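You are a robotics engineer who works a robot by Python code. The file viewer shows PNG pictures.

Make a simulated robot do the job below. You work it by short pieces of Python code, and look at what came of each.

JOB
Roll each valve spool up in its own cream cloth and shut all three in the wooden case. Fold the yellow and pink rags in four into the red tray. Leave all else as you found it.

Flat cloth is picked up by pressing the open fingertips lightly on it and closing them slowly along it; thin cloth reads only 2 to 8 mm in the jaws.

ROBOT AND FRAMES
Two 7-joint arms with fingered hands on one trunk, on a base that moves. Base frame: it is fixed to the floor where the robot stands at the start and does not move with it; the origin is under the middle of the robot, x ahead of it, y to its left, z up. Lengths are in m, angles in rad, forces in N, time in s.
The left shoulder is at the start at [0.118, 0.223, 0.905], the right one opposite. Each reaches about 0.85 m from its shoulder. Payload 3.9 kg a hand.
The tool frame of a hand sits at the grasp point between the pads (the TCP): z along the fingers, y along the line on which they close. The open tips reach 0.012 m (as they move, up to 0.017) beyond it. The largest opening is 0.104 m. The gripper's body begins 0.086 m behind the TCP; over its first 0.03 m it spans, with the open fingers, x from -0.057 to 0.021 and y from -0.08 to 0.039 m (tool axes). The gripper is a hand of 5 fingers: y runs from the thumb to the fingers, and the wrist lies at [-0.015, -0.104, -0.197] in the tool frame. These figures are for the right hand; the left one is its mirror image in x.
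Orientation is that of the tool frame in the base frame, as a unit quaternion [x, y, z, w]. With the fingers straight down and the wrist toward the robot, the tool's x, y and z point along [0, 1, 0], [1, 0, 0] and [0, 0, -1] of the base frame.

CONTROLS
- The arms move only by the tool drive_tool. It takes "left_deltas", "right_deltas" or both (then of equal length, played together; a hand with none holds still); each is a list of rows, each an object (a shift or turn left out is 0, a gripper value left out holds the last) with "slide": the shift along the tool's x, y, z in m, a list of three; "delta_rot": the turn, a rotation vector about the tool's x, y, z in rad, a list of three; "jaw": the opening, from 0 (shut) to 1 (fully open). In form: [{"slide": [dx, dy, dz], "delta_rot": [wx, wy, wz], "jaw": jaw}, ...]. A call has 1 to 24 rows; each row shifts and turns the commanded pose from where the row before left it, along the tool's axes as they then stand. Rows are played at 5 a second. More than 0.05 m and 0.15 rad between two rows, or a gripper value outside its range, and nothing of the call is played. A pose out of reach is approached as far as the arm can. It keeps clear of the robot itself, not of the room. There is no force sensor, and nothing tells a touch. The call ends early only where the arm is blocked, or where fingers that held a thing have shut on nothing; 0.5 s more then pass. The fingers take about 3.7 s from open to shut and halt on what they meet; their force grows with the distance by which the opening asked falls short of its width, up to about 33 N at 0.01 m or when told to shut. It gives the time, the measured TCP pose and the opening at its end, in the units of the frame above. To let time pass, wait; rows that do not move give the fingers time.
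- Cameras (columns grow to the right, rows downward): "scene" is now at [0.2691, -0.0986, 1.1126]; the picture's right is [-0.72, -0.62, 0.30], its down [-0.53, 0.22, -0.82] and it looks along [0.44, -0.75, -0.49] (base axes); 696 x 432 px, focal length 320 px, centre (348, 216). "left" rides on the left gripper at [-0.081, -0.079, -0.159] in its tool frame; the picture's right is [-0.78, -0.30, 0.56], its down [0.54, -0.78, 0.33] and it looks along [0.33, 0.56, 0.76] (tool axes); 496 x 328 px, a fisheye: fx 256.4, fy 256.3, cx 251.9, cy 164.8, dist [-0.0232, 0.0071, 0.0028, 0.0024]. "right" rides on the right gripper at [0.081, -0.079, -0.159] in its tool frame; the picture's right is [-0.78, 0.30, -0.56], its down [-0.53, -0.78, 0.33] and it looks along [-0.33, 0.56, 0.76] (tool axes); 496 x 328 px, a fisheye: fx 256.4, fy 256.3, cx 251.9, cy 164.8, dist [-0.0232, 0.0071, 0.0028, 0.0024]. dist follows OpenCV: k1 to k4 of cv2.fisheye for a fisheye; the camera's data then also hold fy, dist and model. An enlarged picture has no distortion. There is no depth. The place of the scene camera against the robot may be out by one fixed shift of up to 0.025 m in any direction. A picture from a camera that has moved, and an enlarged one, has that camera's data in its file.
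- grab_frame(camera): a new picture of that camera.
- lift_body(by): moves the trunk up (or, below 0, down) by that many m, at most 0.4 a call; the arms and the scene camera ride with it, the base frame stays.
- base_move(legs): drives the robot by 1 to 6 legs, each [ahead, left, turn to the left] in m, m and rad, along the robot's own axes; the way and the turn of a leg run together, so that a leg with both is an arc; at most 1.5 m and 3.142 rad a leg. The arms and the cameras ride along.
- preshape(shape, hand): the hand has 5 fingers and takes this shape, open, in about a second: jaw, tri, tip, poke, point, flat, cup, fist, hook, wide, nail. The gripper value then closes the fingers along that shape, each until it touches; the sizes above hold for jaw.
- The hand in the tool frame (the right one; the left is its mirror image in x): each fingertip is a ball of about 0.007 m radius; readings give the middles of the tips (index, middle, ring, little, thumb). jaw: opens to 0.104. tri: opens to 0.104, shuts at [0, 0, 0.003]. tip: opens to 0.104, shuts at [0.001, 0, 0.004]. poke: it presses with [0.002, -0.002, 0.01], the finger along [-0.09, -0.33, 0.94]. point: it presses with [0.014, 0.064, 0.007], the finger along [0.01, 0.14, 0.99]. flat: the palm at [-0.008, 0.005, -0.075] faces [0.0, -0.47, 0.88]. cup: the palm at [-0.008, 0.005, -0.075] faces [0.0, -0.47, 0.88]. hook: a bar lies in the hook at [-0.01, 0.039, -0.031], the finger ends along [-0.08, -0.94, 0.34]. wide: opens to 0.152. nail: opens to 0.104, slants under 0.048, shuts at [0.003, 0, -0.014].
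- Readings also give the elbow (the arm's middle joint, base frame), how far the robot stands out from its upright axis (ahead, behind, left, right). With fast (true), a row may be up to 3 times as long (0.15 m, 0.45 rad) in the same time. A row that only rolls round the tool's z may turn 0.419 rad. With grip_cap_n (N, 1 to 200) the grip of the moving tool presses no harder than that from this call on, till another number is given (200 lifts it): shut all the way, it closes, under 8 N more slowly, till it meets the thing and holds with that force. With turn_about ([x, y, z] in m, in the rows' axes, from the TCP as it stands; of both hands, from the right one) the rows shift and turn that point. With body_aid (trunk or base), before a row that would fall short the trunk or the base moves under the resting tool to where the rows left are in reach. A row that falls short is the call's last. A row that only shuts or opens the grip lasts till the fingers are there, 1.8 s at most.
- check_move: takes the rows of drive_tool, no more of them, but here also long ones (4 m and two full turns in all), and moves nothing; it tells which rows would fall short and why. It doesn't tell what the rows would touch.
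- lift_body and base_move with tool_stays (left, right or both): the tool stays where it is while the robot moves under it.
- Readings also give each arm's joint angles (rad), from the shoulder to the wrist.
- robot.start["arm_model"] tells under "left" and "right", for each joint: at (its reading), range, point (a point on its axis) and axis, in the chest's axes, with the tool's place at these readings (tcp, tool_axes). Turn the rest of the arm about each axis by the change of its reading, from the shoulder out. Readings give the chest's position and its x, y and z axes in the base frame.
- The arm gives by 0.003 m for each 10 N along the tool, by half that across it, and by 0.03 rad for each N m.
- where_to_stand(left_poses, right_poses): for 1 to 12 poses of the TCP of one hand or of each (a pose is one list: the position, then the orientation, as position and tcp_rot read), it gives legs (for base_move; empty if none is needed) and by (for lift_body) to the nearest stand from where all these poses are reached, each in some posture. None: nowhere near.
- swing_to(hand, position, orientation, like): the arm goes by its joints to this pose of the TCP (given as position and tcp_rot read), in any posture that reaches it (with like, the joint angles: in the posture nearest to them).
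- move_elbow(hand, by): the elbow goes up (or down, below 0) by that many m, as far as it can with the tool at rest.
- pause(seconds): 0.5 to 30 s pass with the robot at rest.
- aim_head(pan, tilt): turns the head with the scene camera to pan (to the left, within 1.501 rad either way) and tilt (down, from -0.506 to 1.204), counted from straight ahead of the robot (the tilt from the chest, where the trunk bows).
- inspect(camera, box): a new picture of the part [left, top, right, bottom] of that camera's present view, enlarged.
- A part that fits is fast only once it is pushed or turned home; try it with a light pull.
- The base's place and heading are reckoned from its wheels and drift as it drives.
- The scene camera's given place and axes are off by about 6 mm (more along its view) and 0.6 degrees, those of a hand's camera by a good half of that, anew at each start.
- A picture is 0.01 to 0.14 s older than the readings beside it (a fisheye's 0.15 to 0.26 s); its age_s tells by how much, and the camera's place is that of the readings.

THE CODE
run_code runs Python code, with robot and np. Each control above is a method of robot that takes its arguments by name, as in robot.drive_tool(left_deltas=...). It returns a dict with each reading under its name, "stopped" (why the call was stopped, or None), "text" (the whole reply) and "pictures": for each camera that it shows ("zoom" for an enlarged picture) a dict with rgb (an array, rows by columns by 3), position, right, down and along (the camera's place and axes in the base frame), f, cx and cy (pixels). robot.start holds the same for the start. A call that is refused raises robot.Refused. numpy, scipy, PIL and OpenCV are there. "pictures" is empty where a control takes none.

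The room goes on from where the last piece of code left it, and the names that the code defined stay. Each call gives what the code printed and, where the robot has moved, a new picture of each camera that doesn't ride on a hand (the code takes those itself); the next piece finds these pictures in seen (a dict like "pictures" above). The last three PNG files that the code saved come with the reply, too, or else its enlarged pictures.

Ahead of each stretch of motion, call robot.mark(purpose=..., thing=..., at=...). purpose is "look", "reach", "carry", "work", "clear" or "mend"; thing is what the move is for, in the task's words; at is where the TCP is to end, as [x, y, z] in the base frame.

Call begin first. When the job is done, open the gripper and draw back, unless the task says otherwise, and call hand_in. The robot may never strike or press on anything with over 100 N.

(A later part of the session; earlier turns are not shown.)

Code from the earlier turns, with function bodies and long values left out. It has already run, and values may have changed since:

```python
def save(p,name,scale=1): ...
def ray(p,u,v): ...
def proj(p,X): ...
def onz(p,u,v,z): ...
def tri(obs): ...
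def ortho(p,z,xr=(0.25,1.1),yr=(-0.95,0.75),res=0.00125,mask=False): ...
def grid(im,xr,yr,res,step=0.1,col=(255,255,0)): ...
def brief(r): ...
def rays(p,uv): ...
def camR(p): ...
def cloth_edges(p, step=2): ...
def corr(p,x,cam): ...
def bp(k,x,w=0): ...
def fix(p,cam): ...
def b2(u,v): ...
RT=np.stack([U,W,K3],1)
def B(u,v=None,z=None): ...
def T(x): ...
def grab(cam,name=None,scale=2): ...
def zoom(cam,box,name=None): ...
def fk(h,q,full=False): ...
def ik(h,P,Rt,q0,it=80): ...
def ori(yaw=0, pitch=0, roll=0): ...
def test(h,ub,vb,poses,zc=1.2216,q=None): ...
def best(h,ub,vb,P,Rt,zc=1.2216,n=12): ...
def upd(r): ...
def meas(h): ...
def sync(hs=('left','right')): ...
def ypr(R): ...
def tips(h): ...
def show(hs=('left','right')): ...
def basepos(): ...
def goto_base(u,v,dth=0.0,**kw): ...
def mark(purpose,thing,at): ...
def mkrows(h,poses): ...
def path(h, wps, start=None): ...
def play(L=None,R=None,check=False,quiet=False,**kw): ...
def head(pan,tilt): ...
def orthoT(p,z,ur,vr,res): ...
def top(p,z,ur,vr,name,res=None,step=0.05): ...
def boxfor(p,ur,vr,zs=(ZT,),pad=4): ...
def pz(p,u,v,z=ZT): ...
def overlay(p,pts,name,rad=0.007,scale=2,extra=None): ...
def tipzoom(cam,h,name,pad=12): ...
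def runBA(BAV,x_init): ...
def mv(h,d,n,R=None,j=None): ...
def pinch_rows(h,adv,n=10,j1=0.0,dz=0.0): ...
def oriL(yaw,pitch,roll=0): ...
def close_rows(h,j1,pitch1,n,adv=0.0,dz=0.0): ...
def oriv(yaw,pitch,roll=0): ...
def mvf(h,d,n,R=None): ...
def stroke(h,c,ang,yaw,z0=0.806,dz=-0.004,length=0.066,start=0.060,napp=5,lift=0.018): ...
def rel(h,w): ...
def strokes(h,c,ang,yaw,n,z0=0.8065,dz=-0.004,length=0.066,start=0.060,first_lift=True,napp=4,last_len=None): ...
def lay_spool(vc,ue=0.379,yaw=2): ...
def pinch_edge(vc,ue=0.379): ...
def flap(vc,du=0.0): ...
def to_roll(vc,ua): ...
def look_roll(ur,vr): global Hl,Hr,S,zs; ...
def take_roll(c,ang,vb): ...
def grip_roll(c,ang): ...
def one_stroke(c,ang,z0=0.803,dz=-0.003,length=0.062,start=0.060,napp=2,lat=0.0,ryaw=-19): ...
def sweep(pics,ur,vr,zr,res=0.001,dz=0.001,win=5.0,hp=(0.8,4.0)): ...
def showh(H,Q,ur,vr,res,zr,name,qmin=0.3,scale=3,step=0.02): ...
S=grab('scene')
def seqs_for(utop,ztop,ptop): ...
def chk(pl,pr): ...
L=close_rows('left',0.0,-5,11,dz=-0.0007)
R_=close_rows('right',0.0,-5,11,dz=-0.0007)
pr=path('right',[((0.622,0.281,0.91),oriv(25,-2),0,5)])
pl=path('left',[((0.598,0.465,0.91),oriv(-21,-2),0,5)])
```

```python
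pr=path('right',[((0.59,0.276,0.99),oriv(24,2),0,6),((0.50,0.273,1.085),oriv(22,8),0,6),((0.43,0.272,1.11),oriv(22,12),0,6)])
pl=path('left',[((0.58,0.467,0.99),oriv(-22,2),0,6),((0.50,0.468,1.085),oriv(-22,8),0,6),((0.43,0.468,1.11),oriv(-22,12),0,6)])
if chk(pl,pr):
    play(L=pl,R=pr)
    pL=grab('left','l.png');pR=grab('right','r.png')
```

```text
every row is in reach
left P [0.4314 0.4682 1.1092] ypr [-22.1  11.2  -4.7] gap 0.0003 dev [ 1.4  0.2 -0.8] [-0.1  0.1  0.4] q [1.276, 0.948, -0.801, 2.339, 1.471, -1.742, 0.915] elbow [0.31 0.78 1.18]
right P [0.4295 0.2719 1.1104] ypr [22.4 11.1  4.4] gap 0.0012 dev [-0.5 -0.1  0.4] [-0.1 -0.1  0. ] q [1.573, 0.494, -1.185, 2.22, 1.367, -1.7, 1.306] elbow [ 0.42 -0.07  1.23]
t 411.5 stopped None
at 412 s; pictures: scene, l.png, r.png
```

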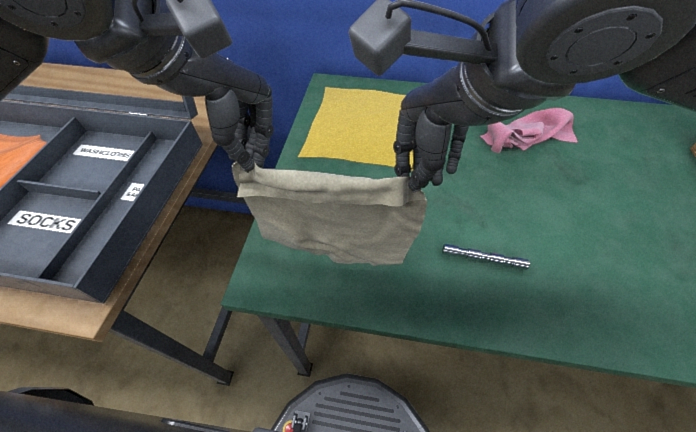

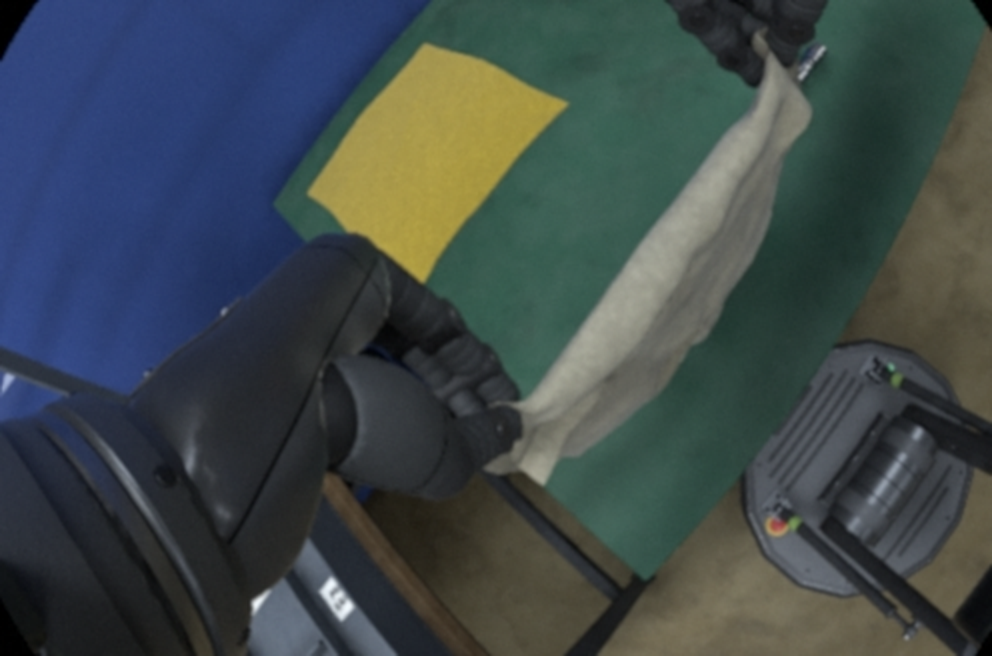

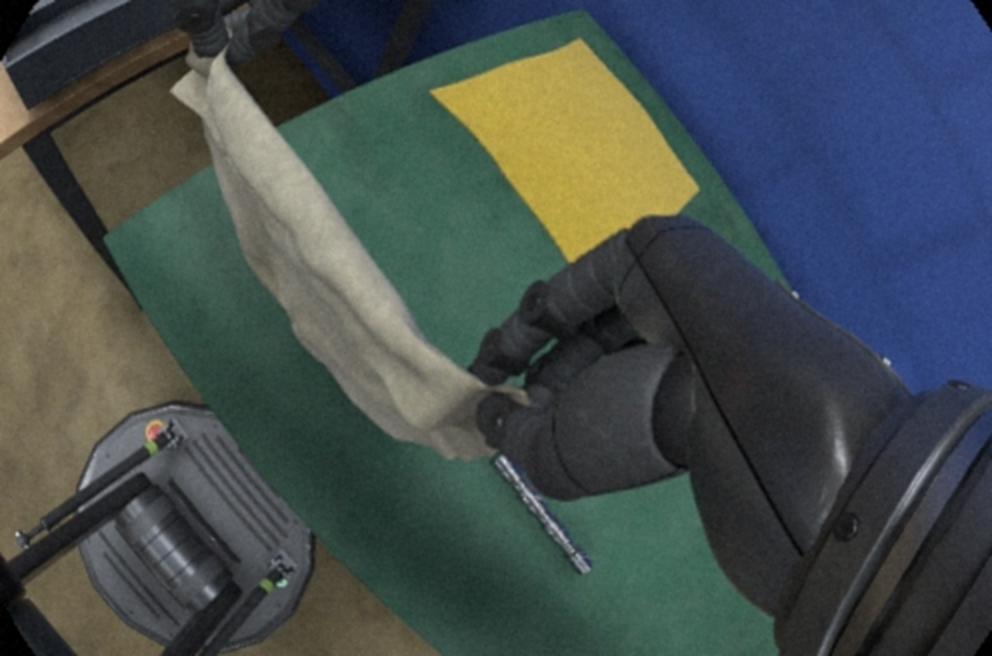

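```python
S=grab('scene'); zs=zoom('scene',[215,150,445,293],'z.png')
def pu(p,x,y,u):
    o,d=ray(p,x,y); o=T(o); d=RT.T@d
    return o+d*(u-o[0])/d[0]
for x,y in [(403,264),(267,244),(330,262),(248,169),(408,180)]:
    print((x,y),np.round(pu(S,x,y,0.427),3),np.round(pz(S,x,y),3))
```

```text
(403, 264) [0.427 0.262 0.928] [0.468 0.254 0.851]
(267, 244) [0.427 0.485 0.928] [0.467 0.515 0.851]
(330, 262) [0.427 0.381 0.897] [0.449 0.388 0.851]
(248, 169) [0.427 0.469 1.108] [0.649 0.619 0.851]
(408, 180) [0.427 0.283 1.123] [0.676 0.257 0.851]
at 415 s; pictures: z.png
```

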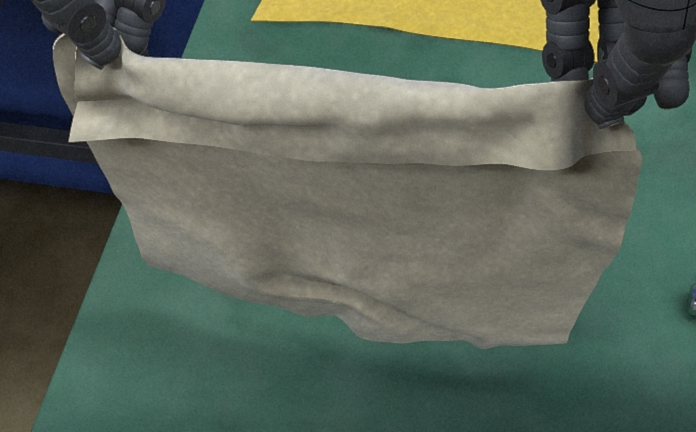

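```python
mark('mend','cream cloth, laid flat again',(0.62,0.272,0.872))
pr=path('right',[((0.418,0.272,1.065),oriv(22,14),0,4),((0.46,0.272,1.005),oriv(22,12),0,5),((0.545,0.272,0.925),oriv(22,10),0,7)])
pl=path('left',[((0.418,0.468,1.065),oriv(-22,14),0,4),((0.46,0.468,1.005),oriv(-22,12),0,5),((0.545,0.468,0.925),oriv(-22,10),0,7)])
if chk(pl,pr):
    play(L=pl,R=pr)
    S=grab('scene');ur=(0.34,0.66);vr=(0.18,0.56)
    zs=zoom('scene',boxfor(S,ur,vr,(0.85,0.93)),'z.png'); top(zs,0.853,ur,vr,'o.png',step=0.02)
```

```text
every row is in reach
left P [0.5458 0.468  0.9238] ypr [-22.4   9.3  -3.8] gap 0.0003 dev [ 0.8  0.  -1.2] [ 0.   0.1 -0.1] q [0.937, 0.864, -1.042, 1.969, 0.983, -1.295, 0.613] elbow [0.3  0.76 1.1 ]
right P [0.5436 0.2722 0.9251] ypr [22.6  9.5  4. ] gap 0.0012 dev [-1.4  0.2  0.1] [0.1 0.3 0.3] q [1.255, 0.513, -1.452, 1.868, 0.922, -1.285, 1.012] elbow [ 0.4  -0.07  1.13]
t 419.5 stopped None
at 420 s; pictures: scene, z.png, o.png
```

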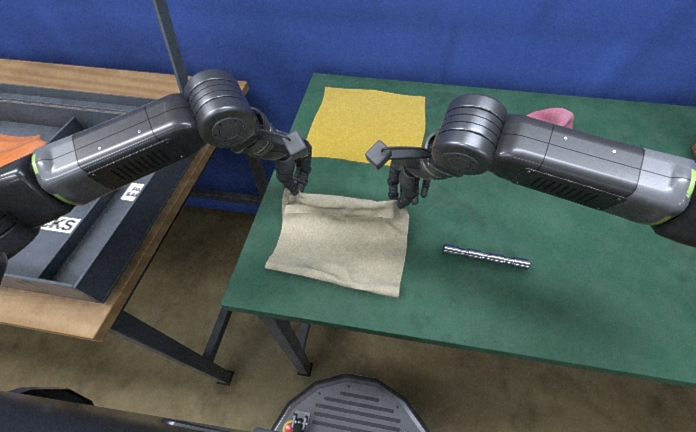

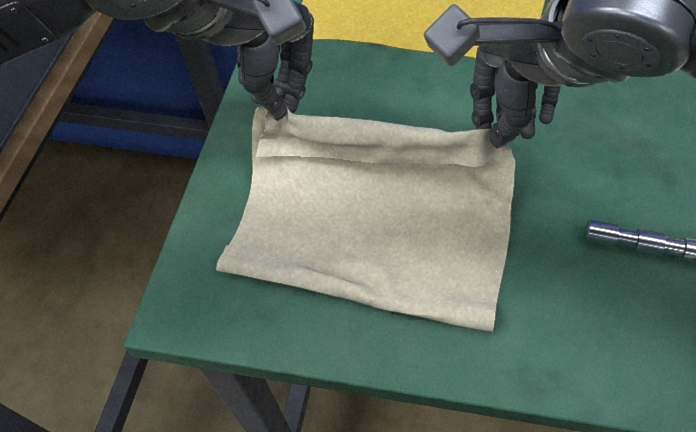

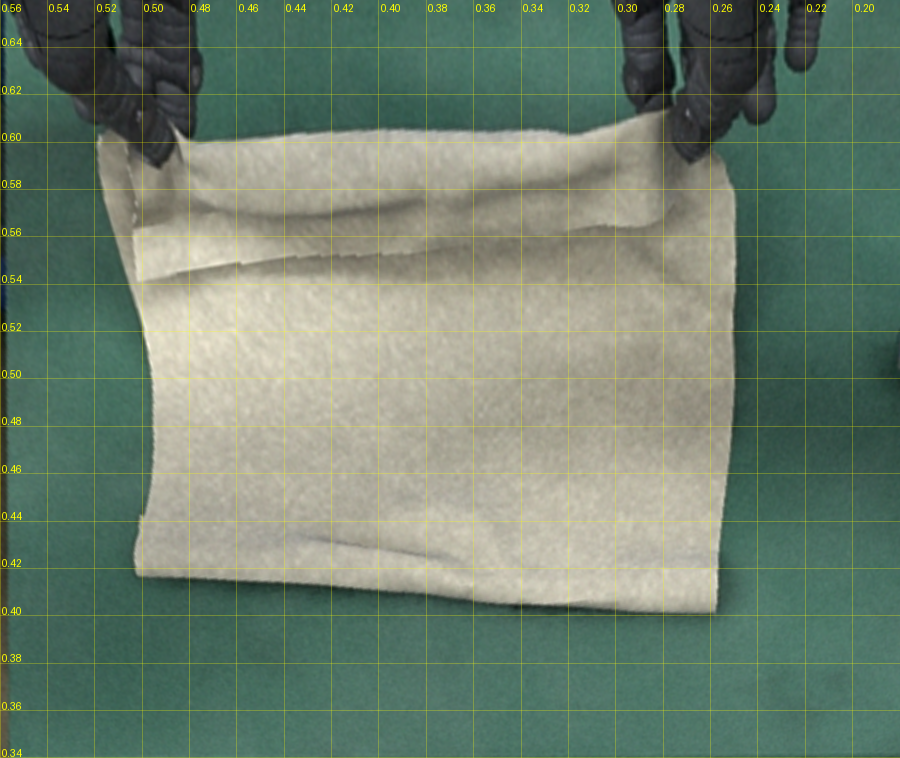

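```python
pr=path('right',[((0.60,0.272,0.897),oriv(22,10),0,5),((0.645,0.272,0.885),oriv(22,12),0,5)])
pl=path('left',[((0.595,0.468,0.897),oriv(-22,10),0,5),((0.635,0.468,0.885),oriv(-22,12),0,5)])
play(L=pl,R=pr)
S=grab('scene');ur=(0.38,0.74);vr=(0.18,0.56)
zs=zoom('scene',boxfor(S,ur,vr,(0.85,0.90)),'z.png'); top(zs,0.853,ur,vr,'o.png',step=0.02)
```

```text
left P [0.6359 0.4689 0.8842] ypr [-22.4  11.1  -4.6] gap 0.0003 dev [ 0.9  0.9 -0.8] [-0.  0.  0.] q [0.993, 0.663, -1.059, 1.517, 1.026, -1.203, 0.365] elbow [0.35 0.71 1.08]
right P [0.6441 0.2729 0.8849] ypr [22.5 11.1  4.7] gap 0.0012 dev [-0.9  0.9 -0.1] [0.1 0.  0.1] q [1.248, 0.36, -1.443, 1.37, 1.037, -1.107, 0.702] elbow [ 0.41 -0.02  1.12]
t 425.3 stopped None
at 426 s; pictures: scene, z.png, o.png
```

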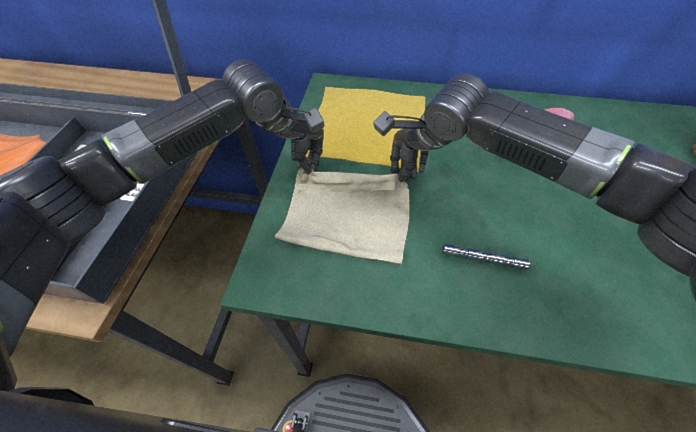

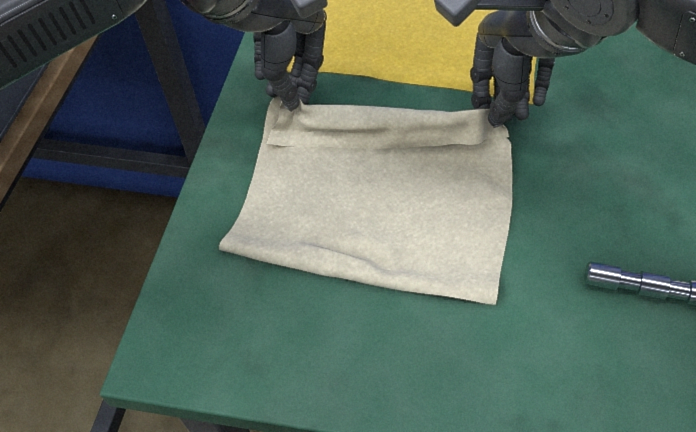

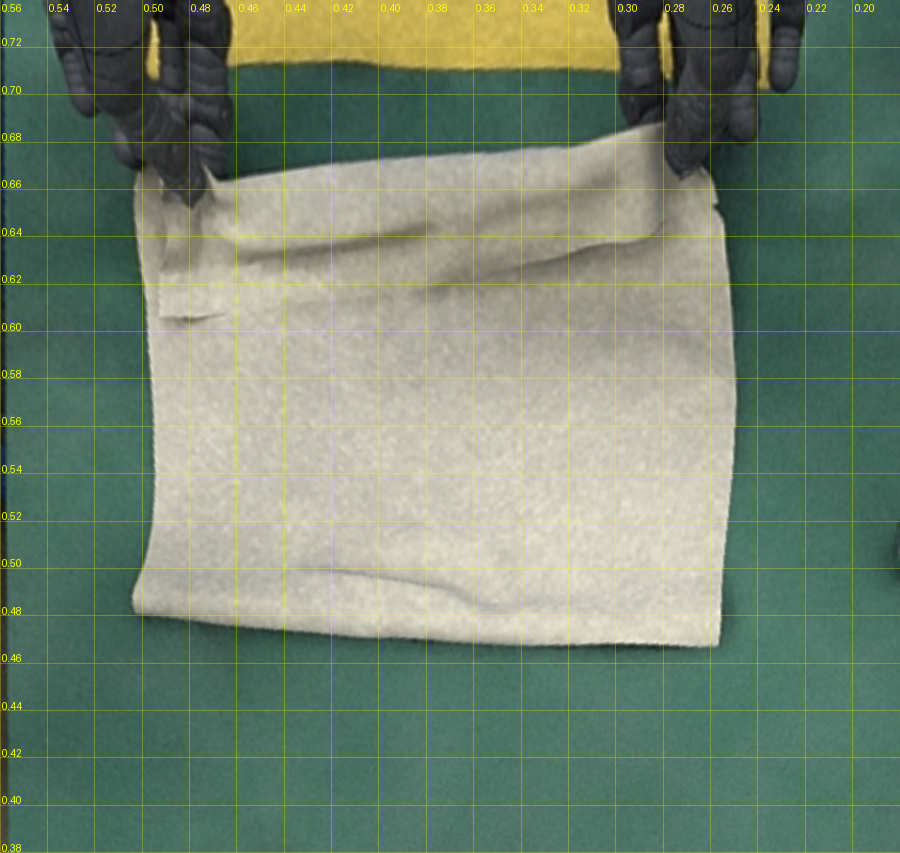

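```python
from PIL import Image
a=zoom('scene',boxfor(S,(0.46,0.53),(0.42,0.53),(0.85,0.87)));b=zoom('scene',boxfor(S,(0.45,0.52),(0.23,0.34),(0.85,0.87)))
Image.fromarray(np.vstack([a['rgb'],b['rgb']])).save('z.png') if a['rgb'].shape[1]==b['rgb'].shape[1] else None
pL=grab('left','l.png');pR=grab('right','r.png')
```

```text
at 430 s; pictures: z.png, l.png, r.png
```

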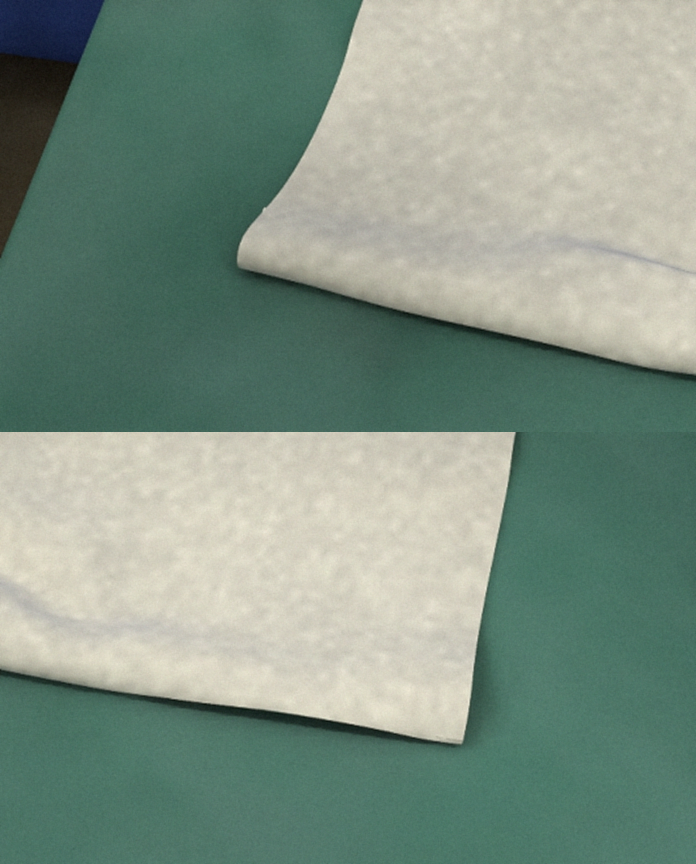

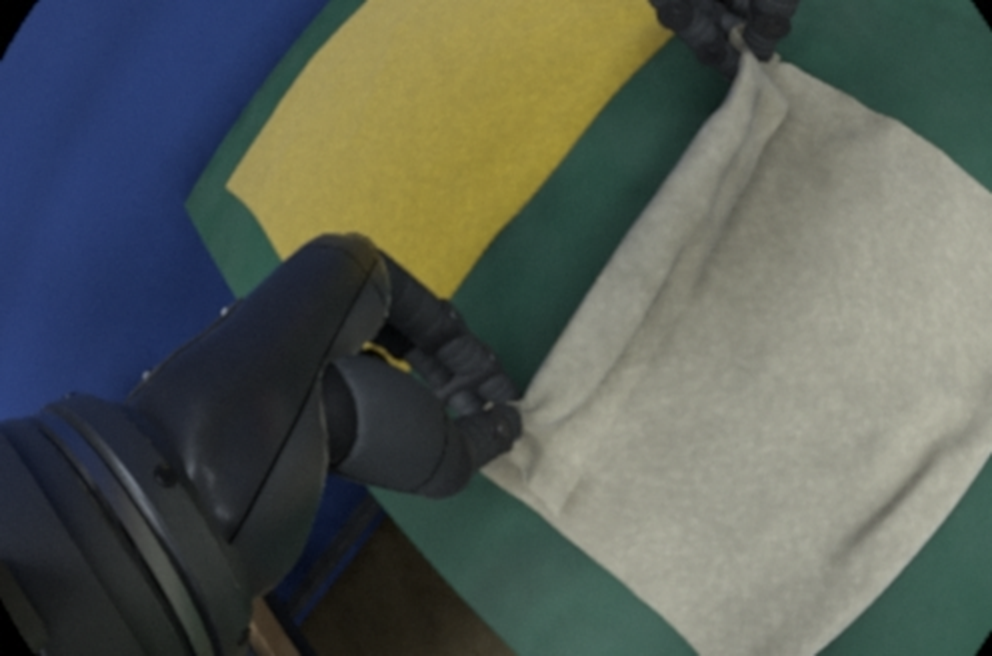

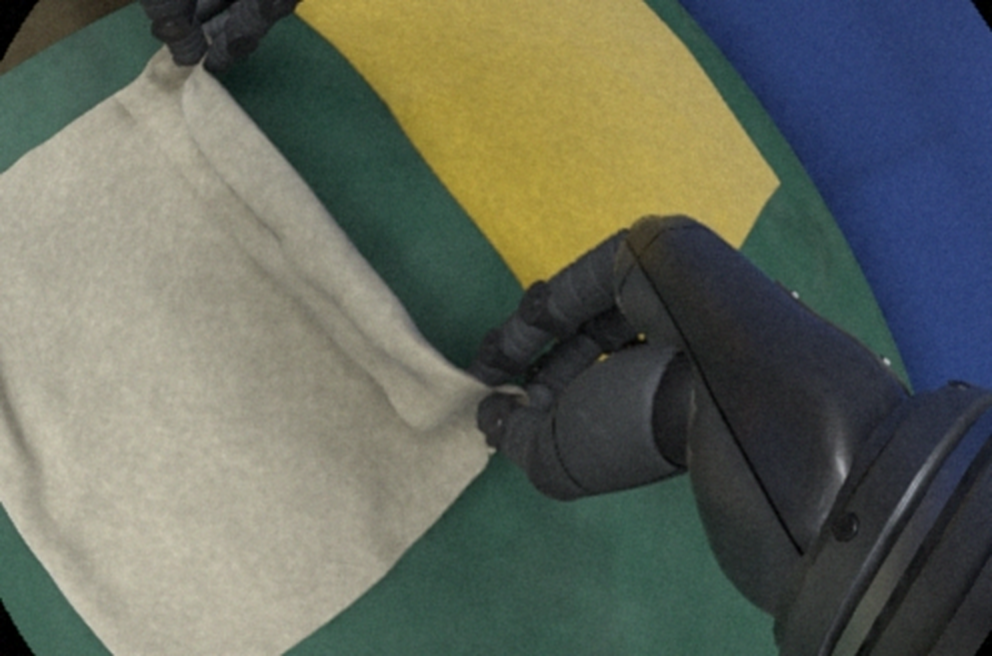

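```python
mark('mend','cream cloth, laid toward me at full length',(0.43,0.272,0.90))
pr=path('right',[((0.66,0.272,0.98),oriv(22,5),0,5),((0.675,0.272,1.085),oriv(22,0),0,6),((0.64,0.272,1.065),oriv(22,4),0,4),((0.53,0.272,0.96),oriv(22,12),0,8),((0.432,0.272,0.905),oriv(22,20),0,7)])
pl=path('left',[((0.66,0.468,0.975),oriv(-22,5),0,5),((0.68,0.468,1.075),oriv(-22,0),0,6),((0.645,0.468,1.055),oriv(-22,4),0,4),((0.54,0.468,0.96),oriv(-22,12),0,8),((0.448,0.468,0.915),oriv(-22,20),0,7)])
if chk(pl,pr):
    play(L=pl,R=pr)
    S=grab('scene');ur=(0.36,0.74);vr=(0.18,0.56)
    zs=zoom('scene',boxfor(S,ur,vr,(0.85,0.92)),'z.png'); pL=grab('left','l.png');pR=grab('right','r.png')
```

```text
every row is in reach
left P [0.4486 0.469  0.914 ] ypr [-22.9  18.8  -7.6] gap 0.0003 dev [ 0.6  1.  -1. ] [0.2 0.2 0.3] q [0.866, 0.969, -1.056, 2.185, 1.077, -1.388, 0.75] elbow [0.27 0.78 1.1 ]
right P [0.431  0.2716 0.9047] ypr [23.5 18.5  7.7] gap 0.0006 dev [-1.  -0.4 -0.3] [-0.1  0.   0.2] q [1.192, 0.555, -1.504, 2.119, 0.963, -1.386, 1.216] elbow [ 0.39 -0.08  1.11]
t 436.9 stopped None
at 438 s; pictures: scene, z.png, l.png, r.png
```

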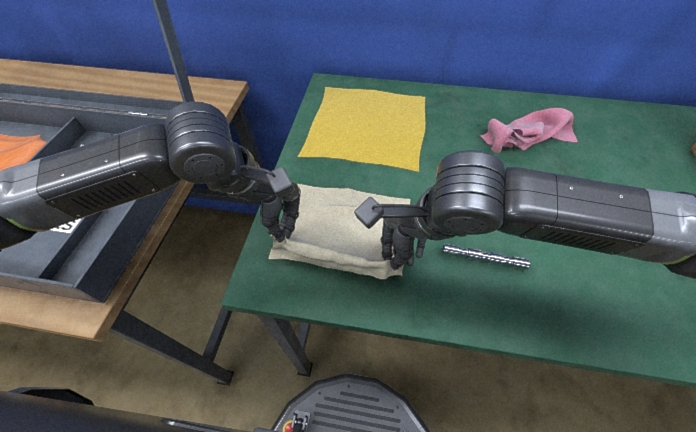

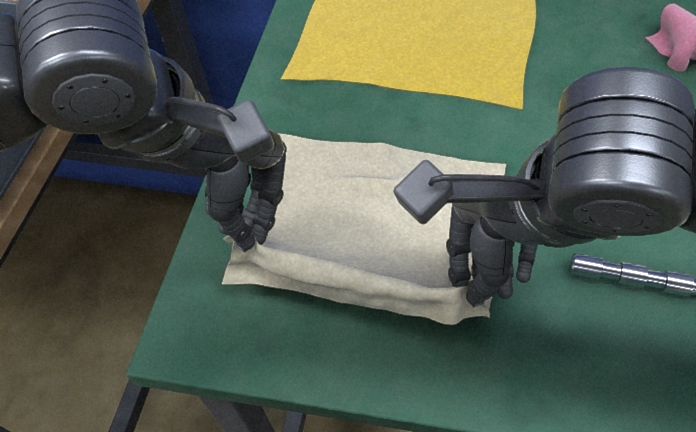

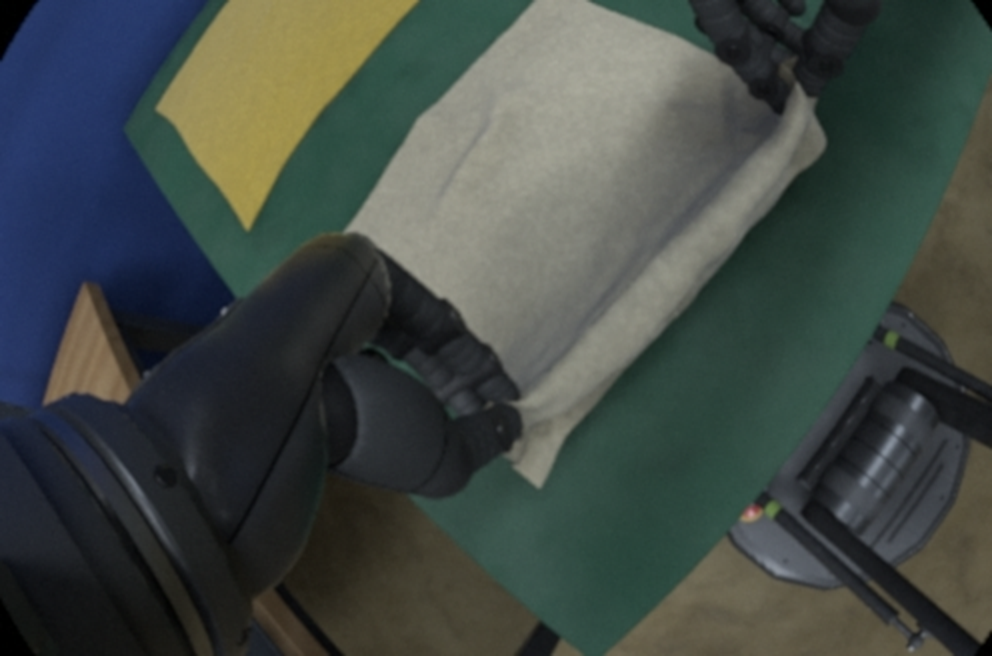

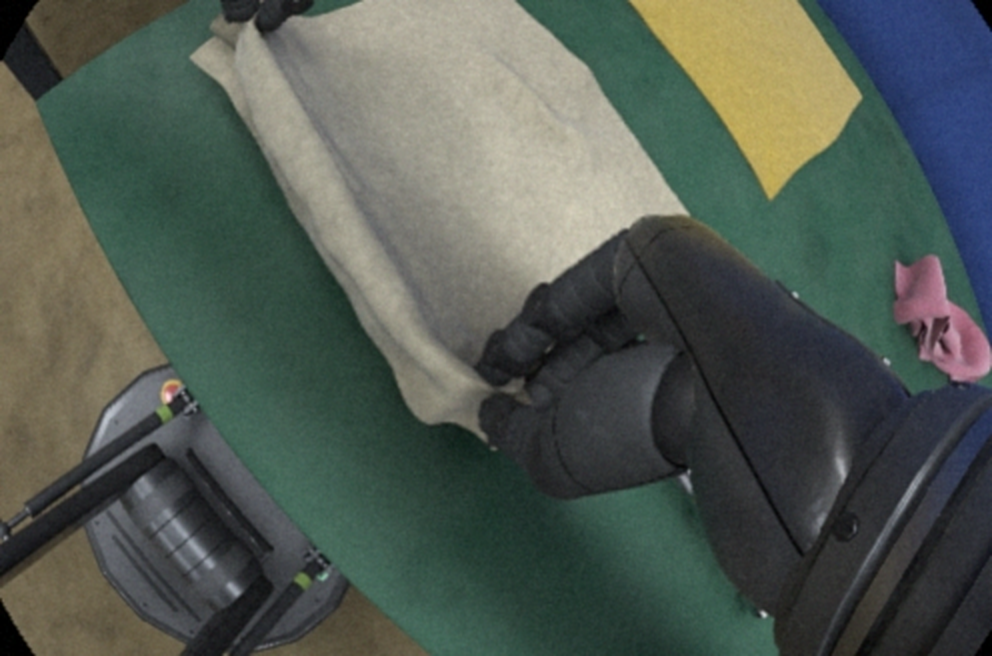

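```python
for x,y in [(505,163),(385,143),(283,133)]: print(np.round(pz(zs,x,y,0.853),3))
X,e=tri([(zs,222,284),(pL,541/2,488/2),(pR,190/2,57/2)]); print(np.round(T(X),3),e)
X,e=tri([(zs,455,323),(pL,826/2,142/2),(pR,418/2,420/2)]); print(np.round(T(X),3),e)
X,e=tri([(zs,490,315),(pR,492/2,449/2)]); print(np.round(T(X),3),e)
print(np.round(tips('left'),3),np.round(tips('right'),3))
```

```text
[0.622 0.25  0.853]
[0.628 0.379 0.853]
[0.624 0.492 0.853]
[0.425 0.492 0.878] [0.0009, 0.0006, 0.001]
[0.413 0.288 0.892] [0.0026, 0.0004, 0.0028]
[0.43  0.258 0.881] [0.0019, 0.0019]
[[0.453 0.463 0.908]
 [0.455 0.477 0.908]
 [0.459 0.494 0.911]
 [0.47  0.507 0.92 ]
 [0.444 0.471 0.914]] [[0.434 0.282 0.898]
 [0.439 0.263 0.898]
 [0.442 0.247 0.901]
 [0.454 0.234 0.909]
 [0.43  0.271 0.905]]
at 438 s; pictures: none, as the robot has not moved
```

```python
pr=path('right',[((0.433,0.272,0.882),oriv(22,18),0,4),((0.446,0.272,0.866),oriv(20,8),0,4),((0.449,0.272,0.8605),ori(16,0),0,3)])
pl=path('left',[((0.449,0.468,0.890),oriv(-22,18),0,4),((0.465,0.468,0.868),oriv(-20,8),0,4),((0.468,0.468,0.8605),ori(-18,0),0,3)])
if chk(pl,pr):
    play(L=pl,R=pr)
    S=grab('scene');ur=(0.34,0.66);vr=(0.18,0.56)
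    zs=zoom('scene',boxfor(S,ur,vr,(0.85,0.90)),'z.png'); pL=grab('left','l.png');pR=grab('right','r.png')
```

```text
every row is in reach
left P [0.4679 0.468  0.8624] ypr [-18.1  -0.2   0. ] gap 0.0 dev [-0.1 -0.   1.9] [-0.  -0.2 -0.1] q [0.62, 0.998, -1.112, 2.267, 0.449, -1.155, 0.937] elbow [0.23 0.78 1.07]
right P [0.4464 0.2726 0.8629] ypr [16.3  0.1  0.4] gap 0.0006 dev [-2.6  0.6  2.4] [0.3 0.2 0.3] q [1.059, 0.522, -1.655, 2.192, 0.363, -1.464, 1.452] elbow [ 0.37 -0.07  1.07]
t 443.3 stopped None
at 443 s; pictures: scene, z.png, l.png, r.png
```

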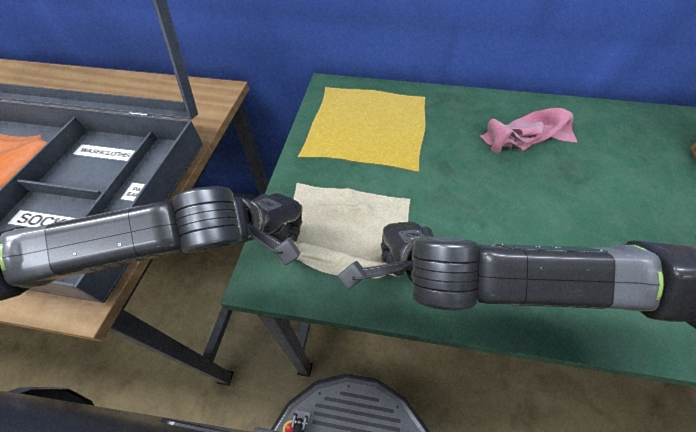

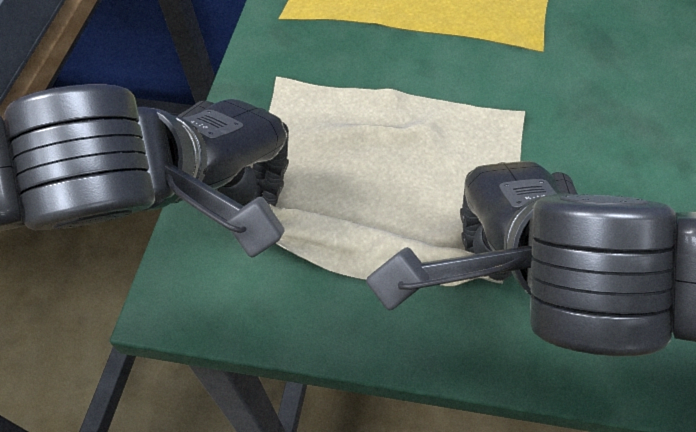

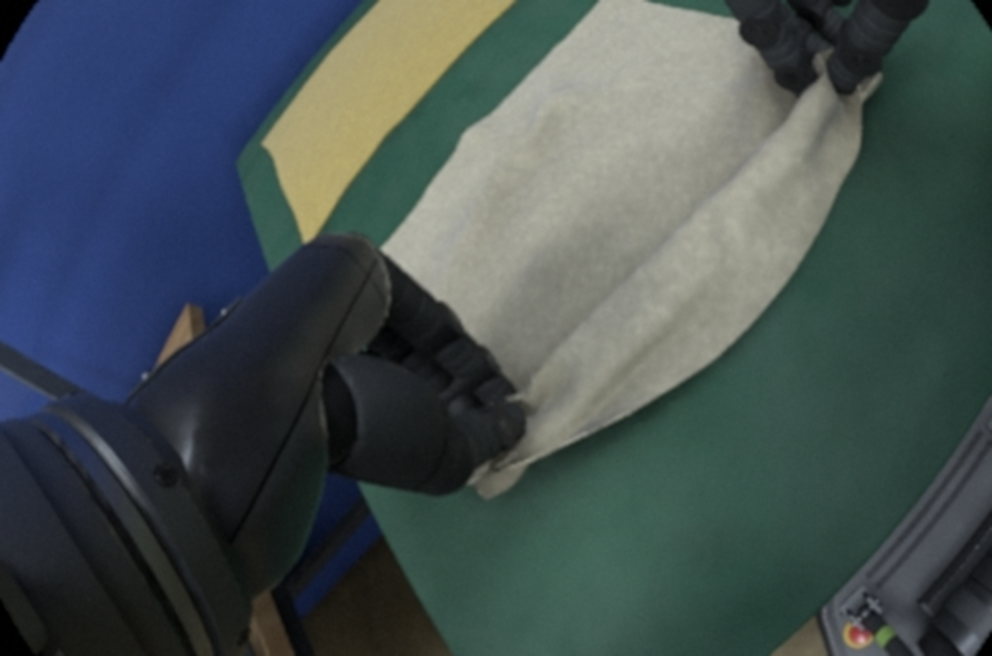

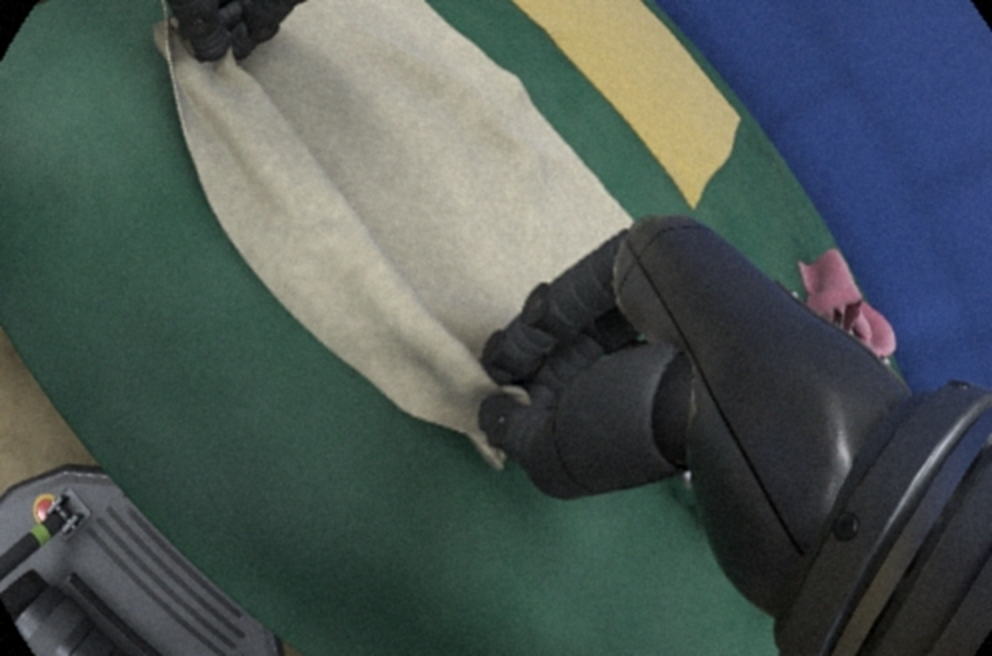

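```python
pr=path('right',[((0.416,0.268,0.8603),ori(14,-2),0.42,11),((0.415,0.266,0.895),ori(12,0),0.46,4)])
pl=path('left',[((0.433,0.471,0.8603),ori(-16,-2),0.42,11),((0.435,0.473,0.895),ori(-16,0),0.46,4)])
if chk(pl,pr):
    play(L=pl,R=pr)
    mark('reach','valve spool',(0.50,0.105,0.8603))
    pr=path('right',[((0.46,0.17,0.91),ori(6,0),0.42,6),((0.497,0.108,0.895),ori(0,0),0.40,5)])
    pl=path('left',[((0.45,0.53,0.93),ori(-18,0),0.44,6),((0.455,0.58,0.95),ori(-18,-2),0.44,5)])
    if chk(pl,pr): play(L=pl,R=pr)
    S=grab('scene');ur=(0.33,0.67);vr=(0.18,0.56)
    zs=zoom('scene',boxfor(S,ur,vr,(0.85,0.87)),'z.png'); top(zs,0.853,ur,vr,'o.png',step=0.02); pR=grab('right','r.png')
```

```text
every row is in reach
left P [0.4355 0.4739 0.8939] ypr [-15.9   0.2  -0. ] gap 0.0467 dev [ 0.5  0.9 -1.1] [0.  0.2 0.1] q [0.63, 1.068, -1.098, 2.429, 0.463, -1.264, 1.028] elbow [0.22 0.8  1.09]
right P [0.4137 0.2653 0.8949] ypr [12.3 -0.1  0.1] gap 0.047 dev [-1.3 -0.7 -0.1] [ 0.1 -0.1  0.3] q [1.049, 0.506, -1.618, 2.344, 0.37, -1.674, 1.536] elbow [ 0.37 -0.07  1.07]
t 447.6 stopped None
every row is in reach
left P [0.4554 0.5802 0.9487] ypr [-18.   -1.9   0.2] gap 0.0452 dev [ 0.4  0.2 -1.3] [0.2 0.  0. ] q [0.682, 1.503, -0.976, 2.374, 0.853, -0.859, 0.764] elbow [0.15 0.84 1.2 ]
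right P [0.4953 0.1077 0.8951] ypr [-0.1  0.3  0. ] gap 0.0418 dev [-1.7 -0.3  0.1] [ 0.   0.3 -0.1] q [1.096, 0.991, -1.518, 2.267, 0.503, -1.325, 1.408] elbow [ 0.29 -0.19  1.13]
t 450.3 stopped None
at 450 s; pictures: scene, z.png, o.png, r.png
```

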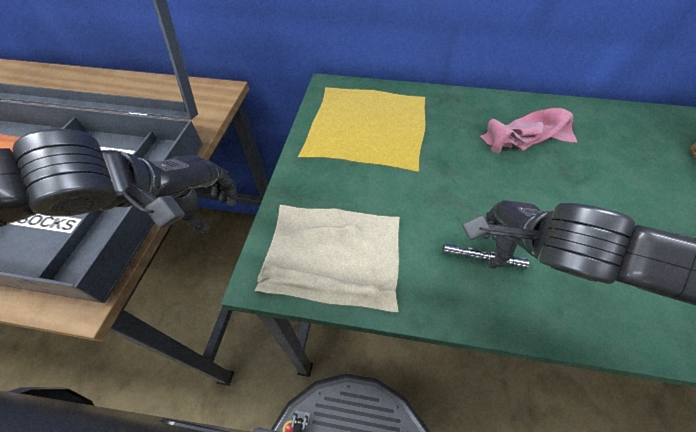

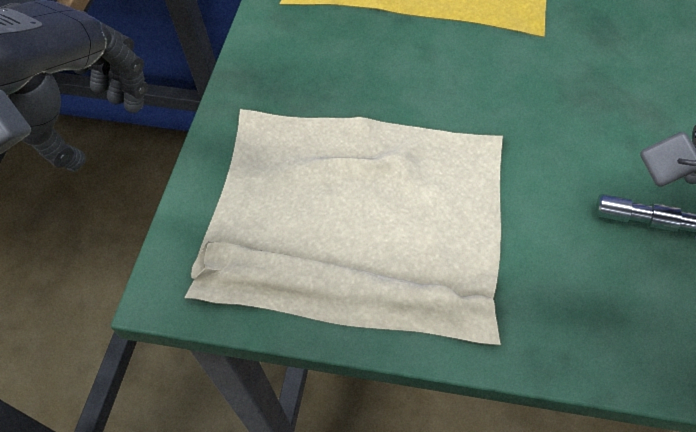

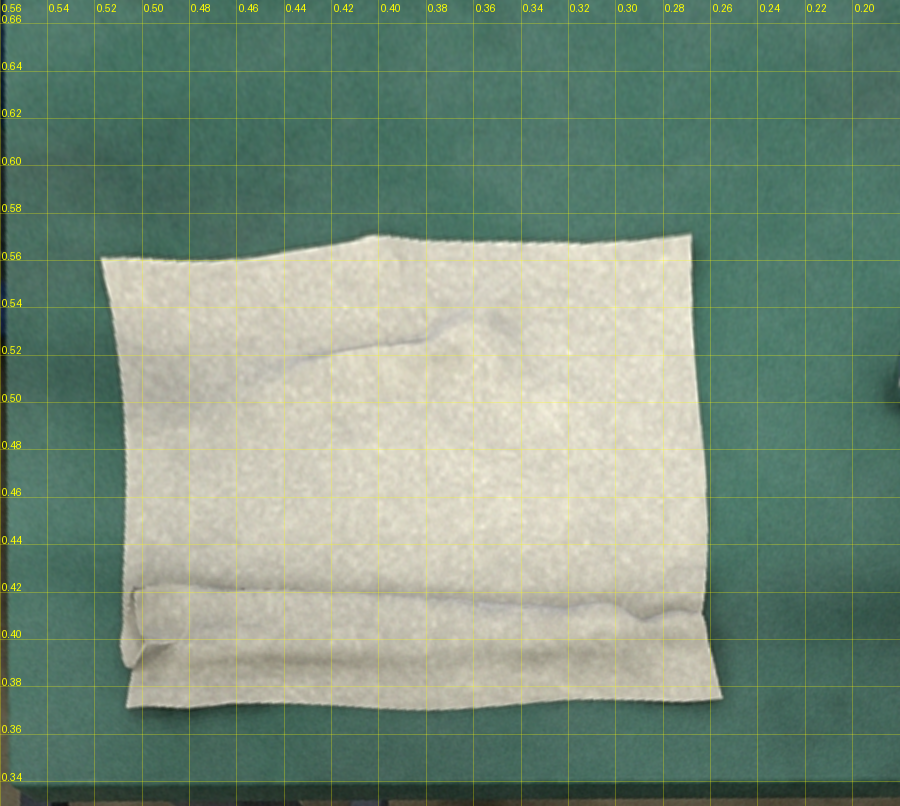

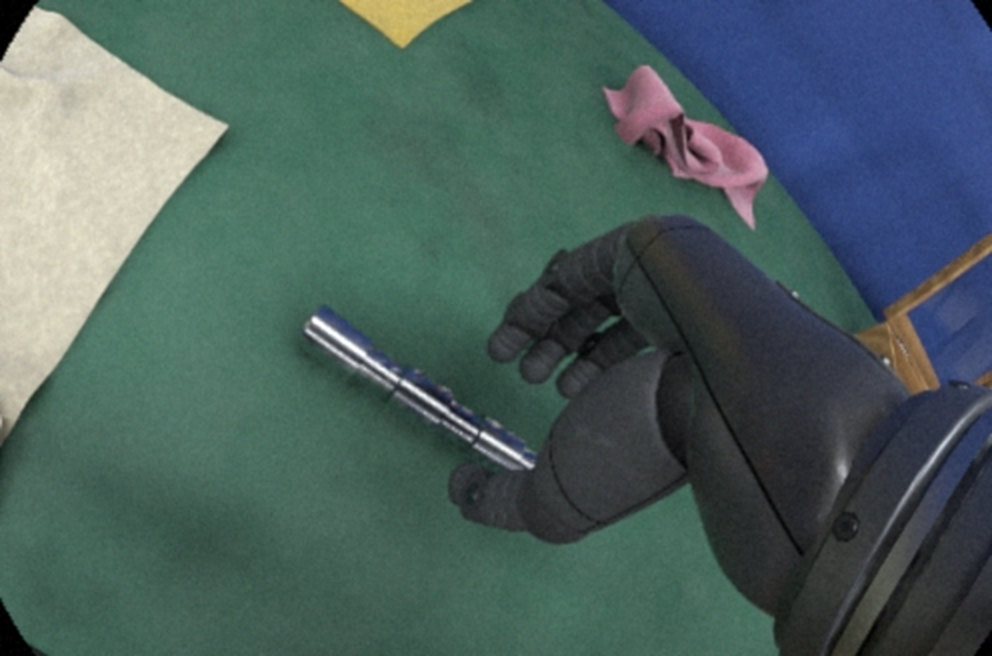

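```python
sync()
def spread_pose(h,thumb,yaw,jaw,z,pitch=-1):
    half=0.007+0.0525*jaw
    e=np.array([np.cos(np.radians(yaw)),np.sin(np.radians(yaw))])
    return (np.r_[np.array(thumb)+half*e,z],ori(yaw,pitch),jaw)
tR=(0.3805,0.278); tL=(0.3785,0.482)
mark('mend','cream cloth, pleat pulled out',(0.407,0.285,0.8585))
a=spread_pose('right',tR,14,0.42,0.8585); b=spread_pose('left',tL,-14,0.42,0.8585)
pr=path('right',[((0.44,0.24,0.905),ori(12,0),0.42,7),(a[0]+[0,0,0.018],a[1],0.42,4),(a[0],a[1],0.42,4)])
pl=path('left',[((0.43,0.51,0.905),ori(-14,0),0.42,7),(b[0]+[0,0,0.018],b[1],0.42,4),(b[0],b[1],0.42,4)])
if chk(pl,pr):
    play(L=pl,R=pr); print(np.round(tips('left'),4),np.round(tips('right'),4))
    pL=grab('left','l.png');pR=grab('right','r.png')
```

```text
every row is in reach
left P [0.406  0.4746 0.8623] ypr [-13.9  -0.7  -0.2] gap 0.0441 dev [-0.7 -0.3  3.8] [-0.1  0.3  0.1] q [0.497, 1.086, -1.161, 2.45, 0.246, -1.229, 1.134] elbow [0.2  0.8  1.08]
right P [0.4084 0.2856 0.8631] ypr [14. -1. -0.] gap 0.0438 dev [-0.3  0.6  4.6] [-0.  0.  0.] q [1.0, 0.449, -1.693, 2.26, 0.265, -1.621, 1.55] elbow [ 0.37 -0.05  1.05]
t 453.8 stopped None
[[0.434  0.4622 0.8584]
 [0.4374 0.4778 0.8575]
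 [0.4422 0.4946 0.8623]
 [0.4479 0.5088 0.875 ]
 [0.377  0.4826 0.8587]] [[0.4354 0.2985 0.8597]
 [0.4388 0.2824 0.8596]
 [0.4443 0.2652 0.8631]
 [0.4485 0.253  0.8754]
 [0.3809 0.2785 0.8596]]
at 454 s; pictures: scene, l.png, r.png
```

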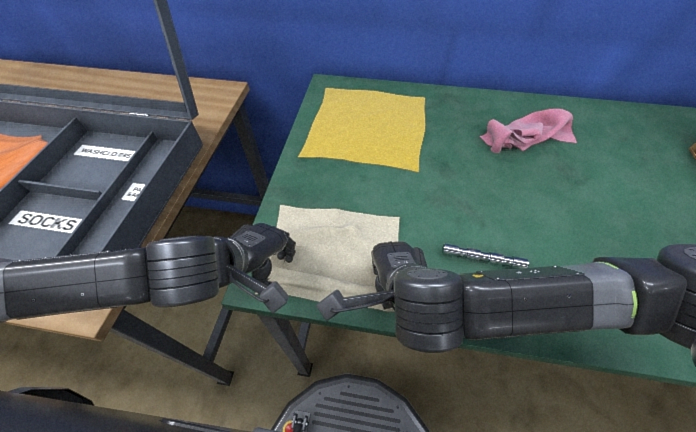

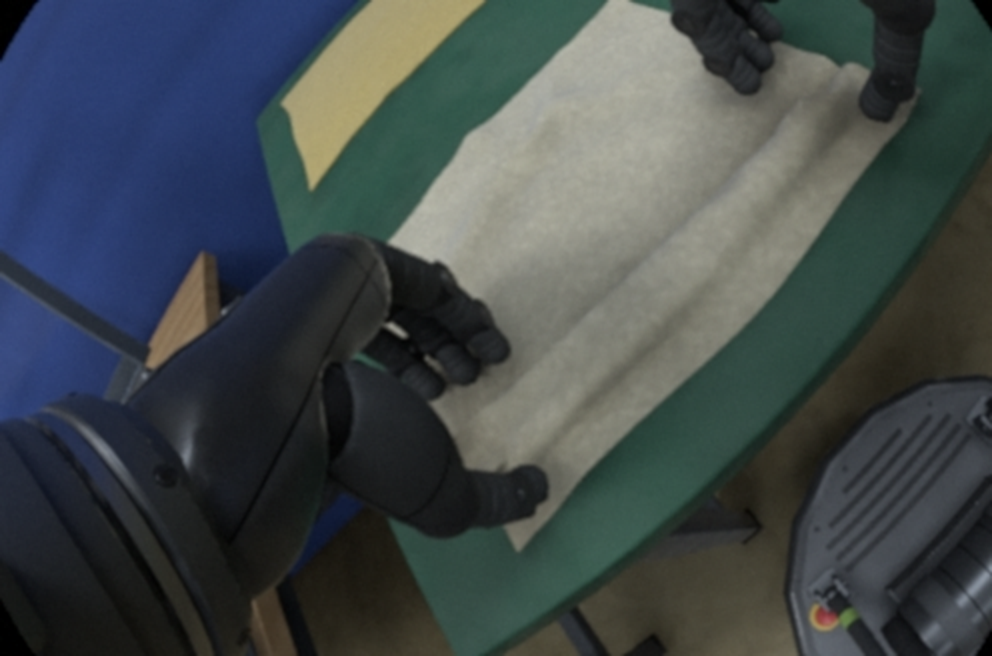

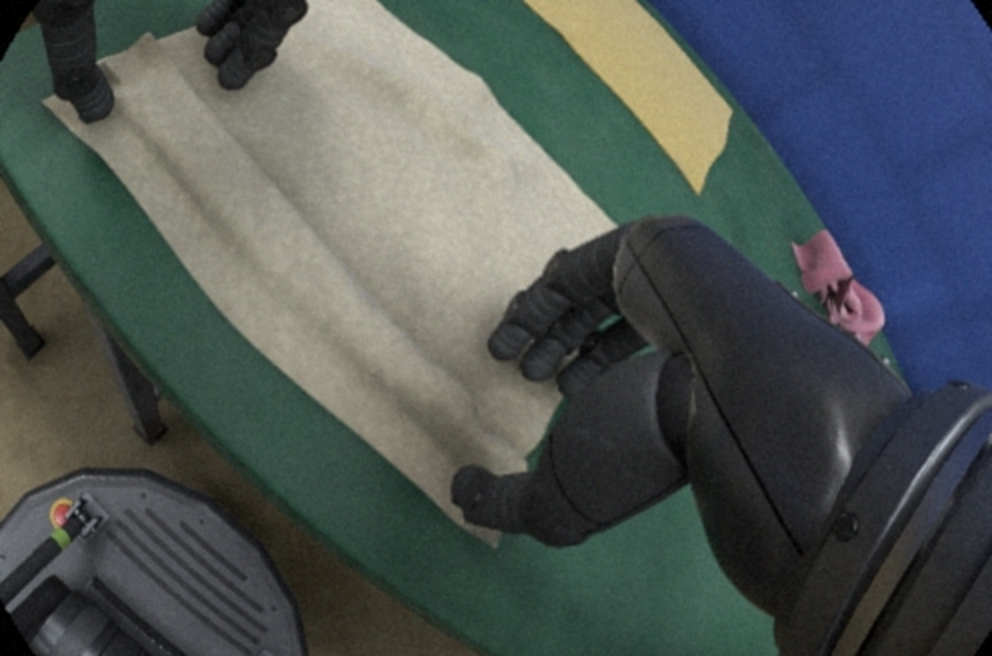

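```python
n=14
pr=[spread_pose('right',tR,14-7*i/n,0.42+0.58*i/n,0.8585,-1+1.3*min(1,i/4)) for i in range(1,n+1)]
pl=[spread_pose('left',tL,-14+7*i/n,0.42+0.58*i/n,0.8583,-1+1.3*min(1,i/4)) for i in range(1,n+1)]
if chk(pl,pr):
    play(L=pl,R=pr); print(np.round(tips('left'),4),np.round(tips('right'),4))
    pL=grab('left','l.png');pR=grab('right','r.png')
```

```text
every row is in reach
left P [0.4385 0.4746 0.8604] ypr [-7.1 -0.2 -0. ] gap 0.0998 dev [ 1.  -0.2  2.1] [-0.1 -0.5 -0.1] q [0.539, 0.991, -1.122, 2.367, 0.284, -1.326, 1.173] elbow [0.22 0.78 1.06]
right P [0.44   0.286  0.8601] ypr [ 7.1 -0.6 -0.1] gap 0.1041 dev [0.4 0.8 1.6] [ 0.  -0.9  0.1] q [0.993, 0.419, -1.632, 2.162, 0.298, -1.646, 1.578] elbow [ 0.37 -0.04  1.05]
t 457.2 stopped None
[[0.4949 0.4607 0.8575]
 [0.5015 0.4785 0.8576]
 [0.5009 0.4942 0.8608]
 [0.5002 0.5096 0.8798]
 [0.3798 0.481  0.8589]] [[0.4977 0.2988 0.8576]
 [0.5031 0.283  0.8573]
 [0.5019 0.265  0.8606]
 [0.4992 0.2502 0.8779]
 [0.3804 0.2781 0.8585]]
at 457 s; pictures: scene, l.png, r.png
```

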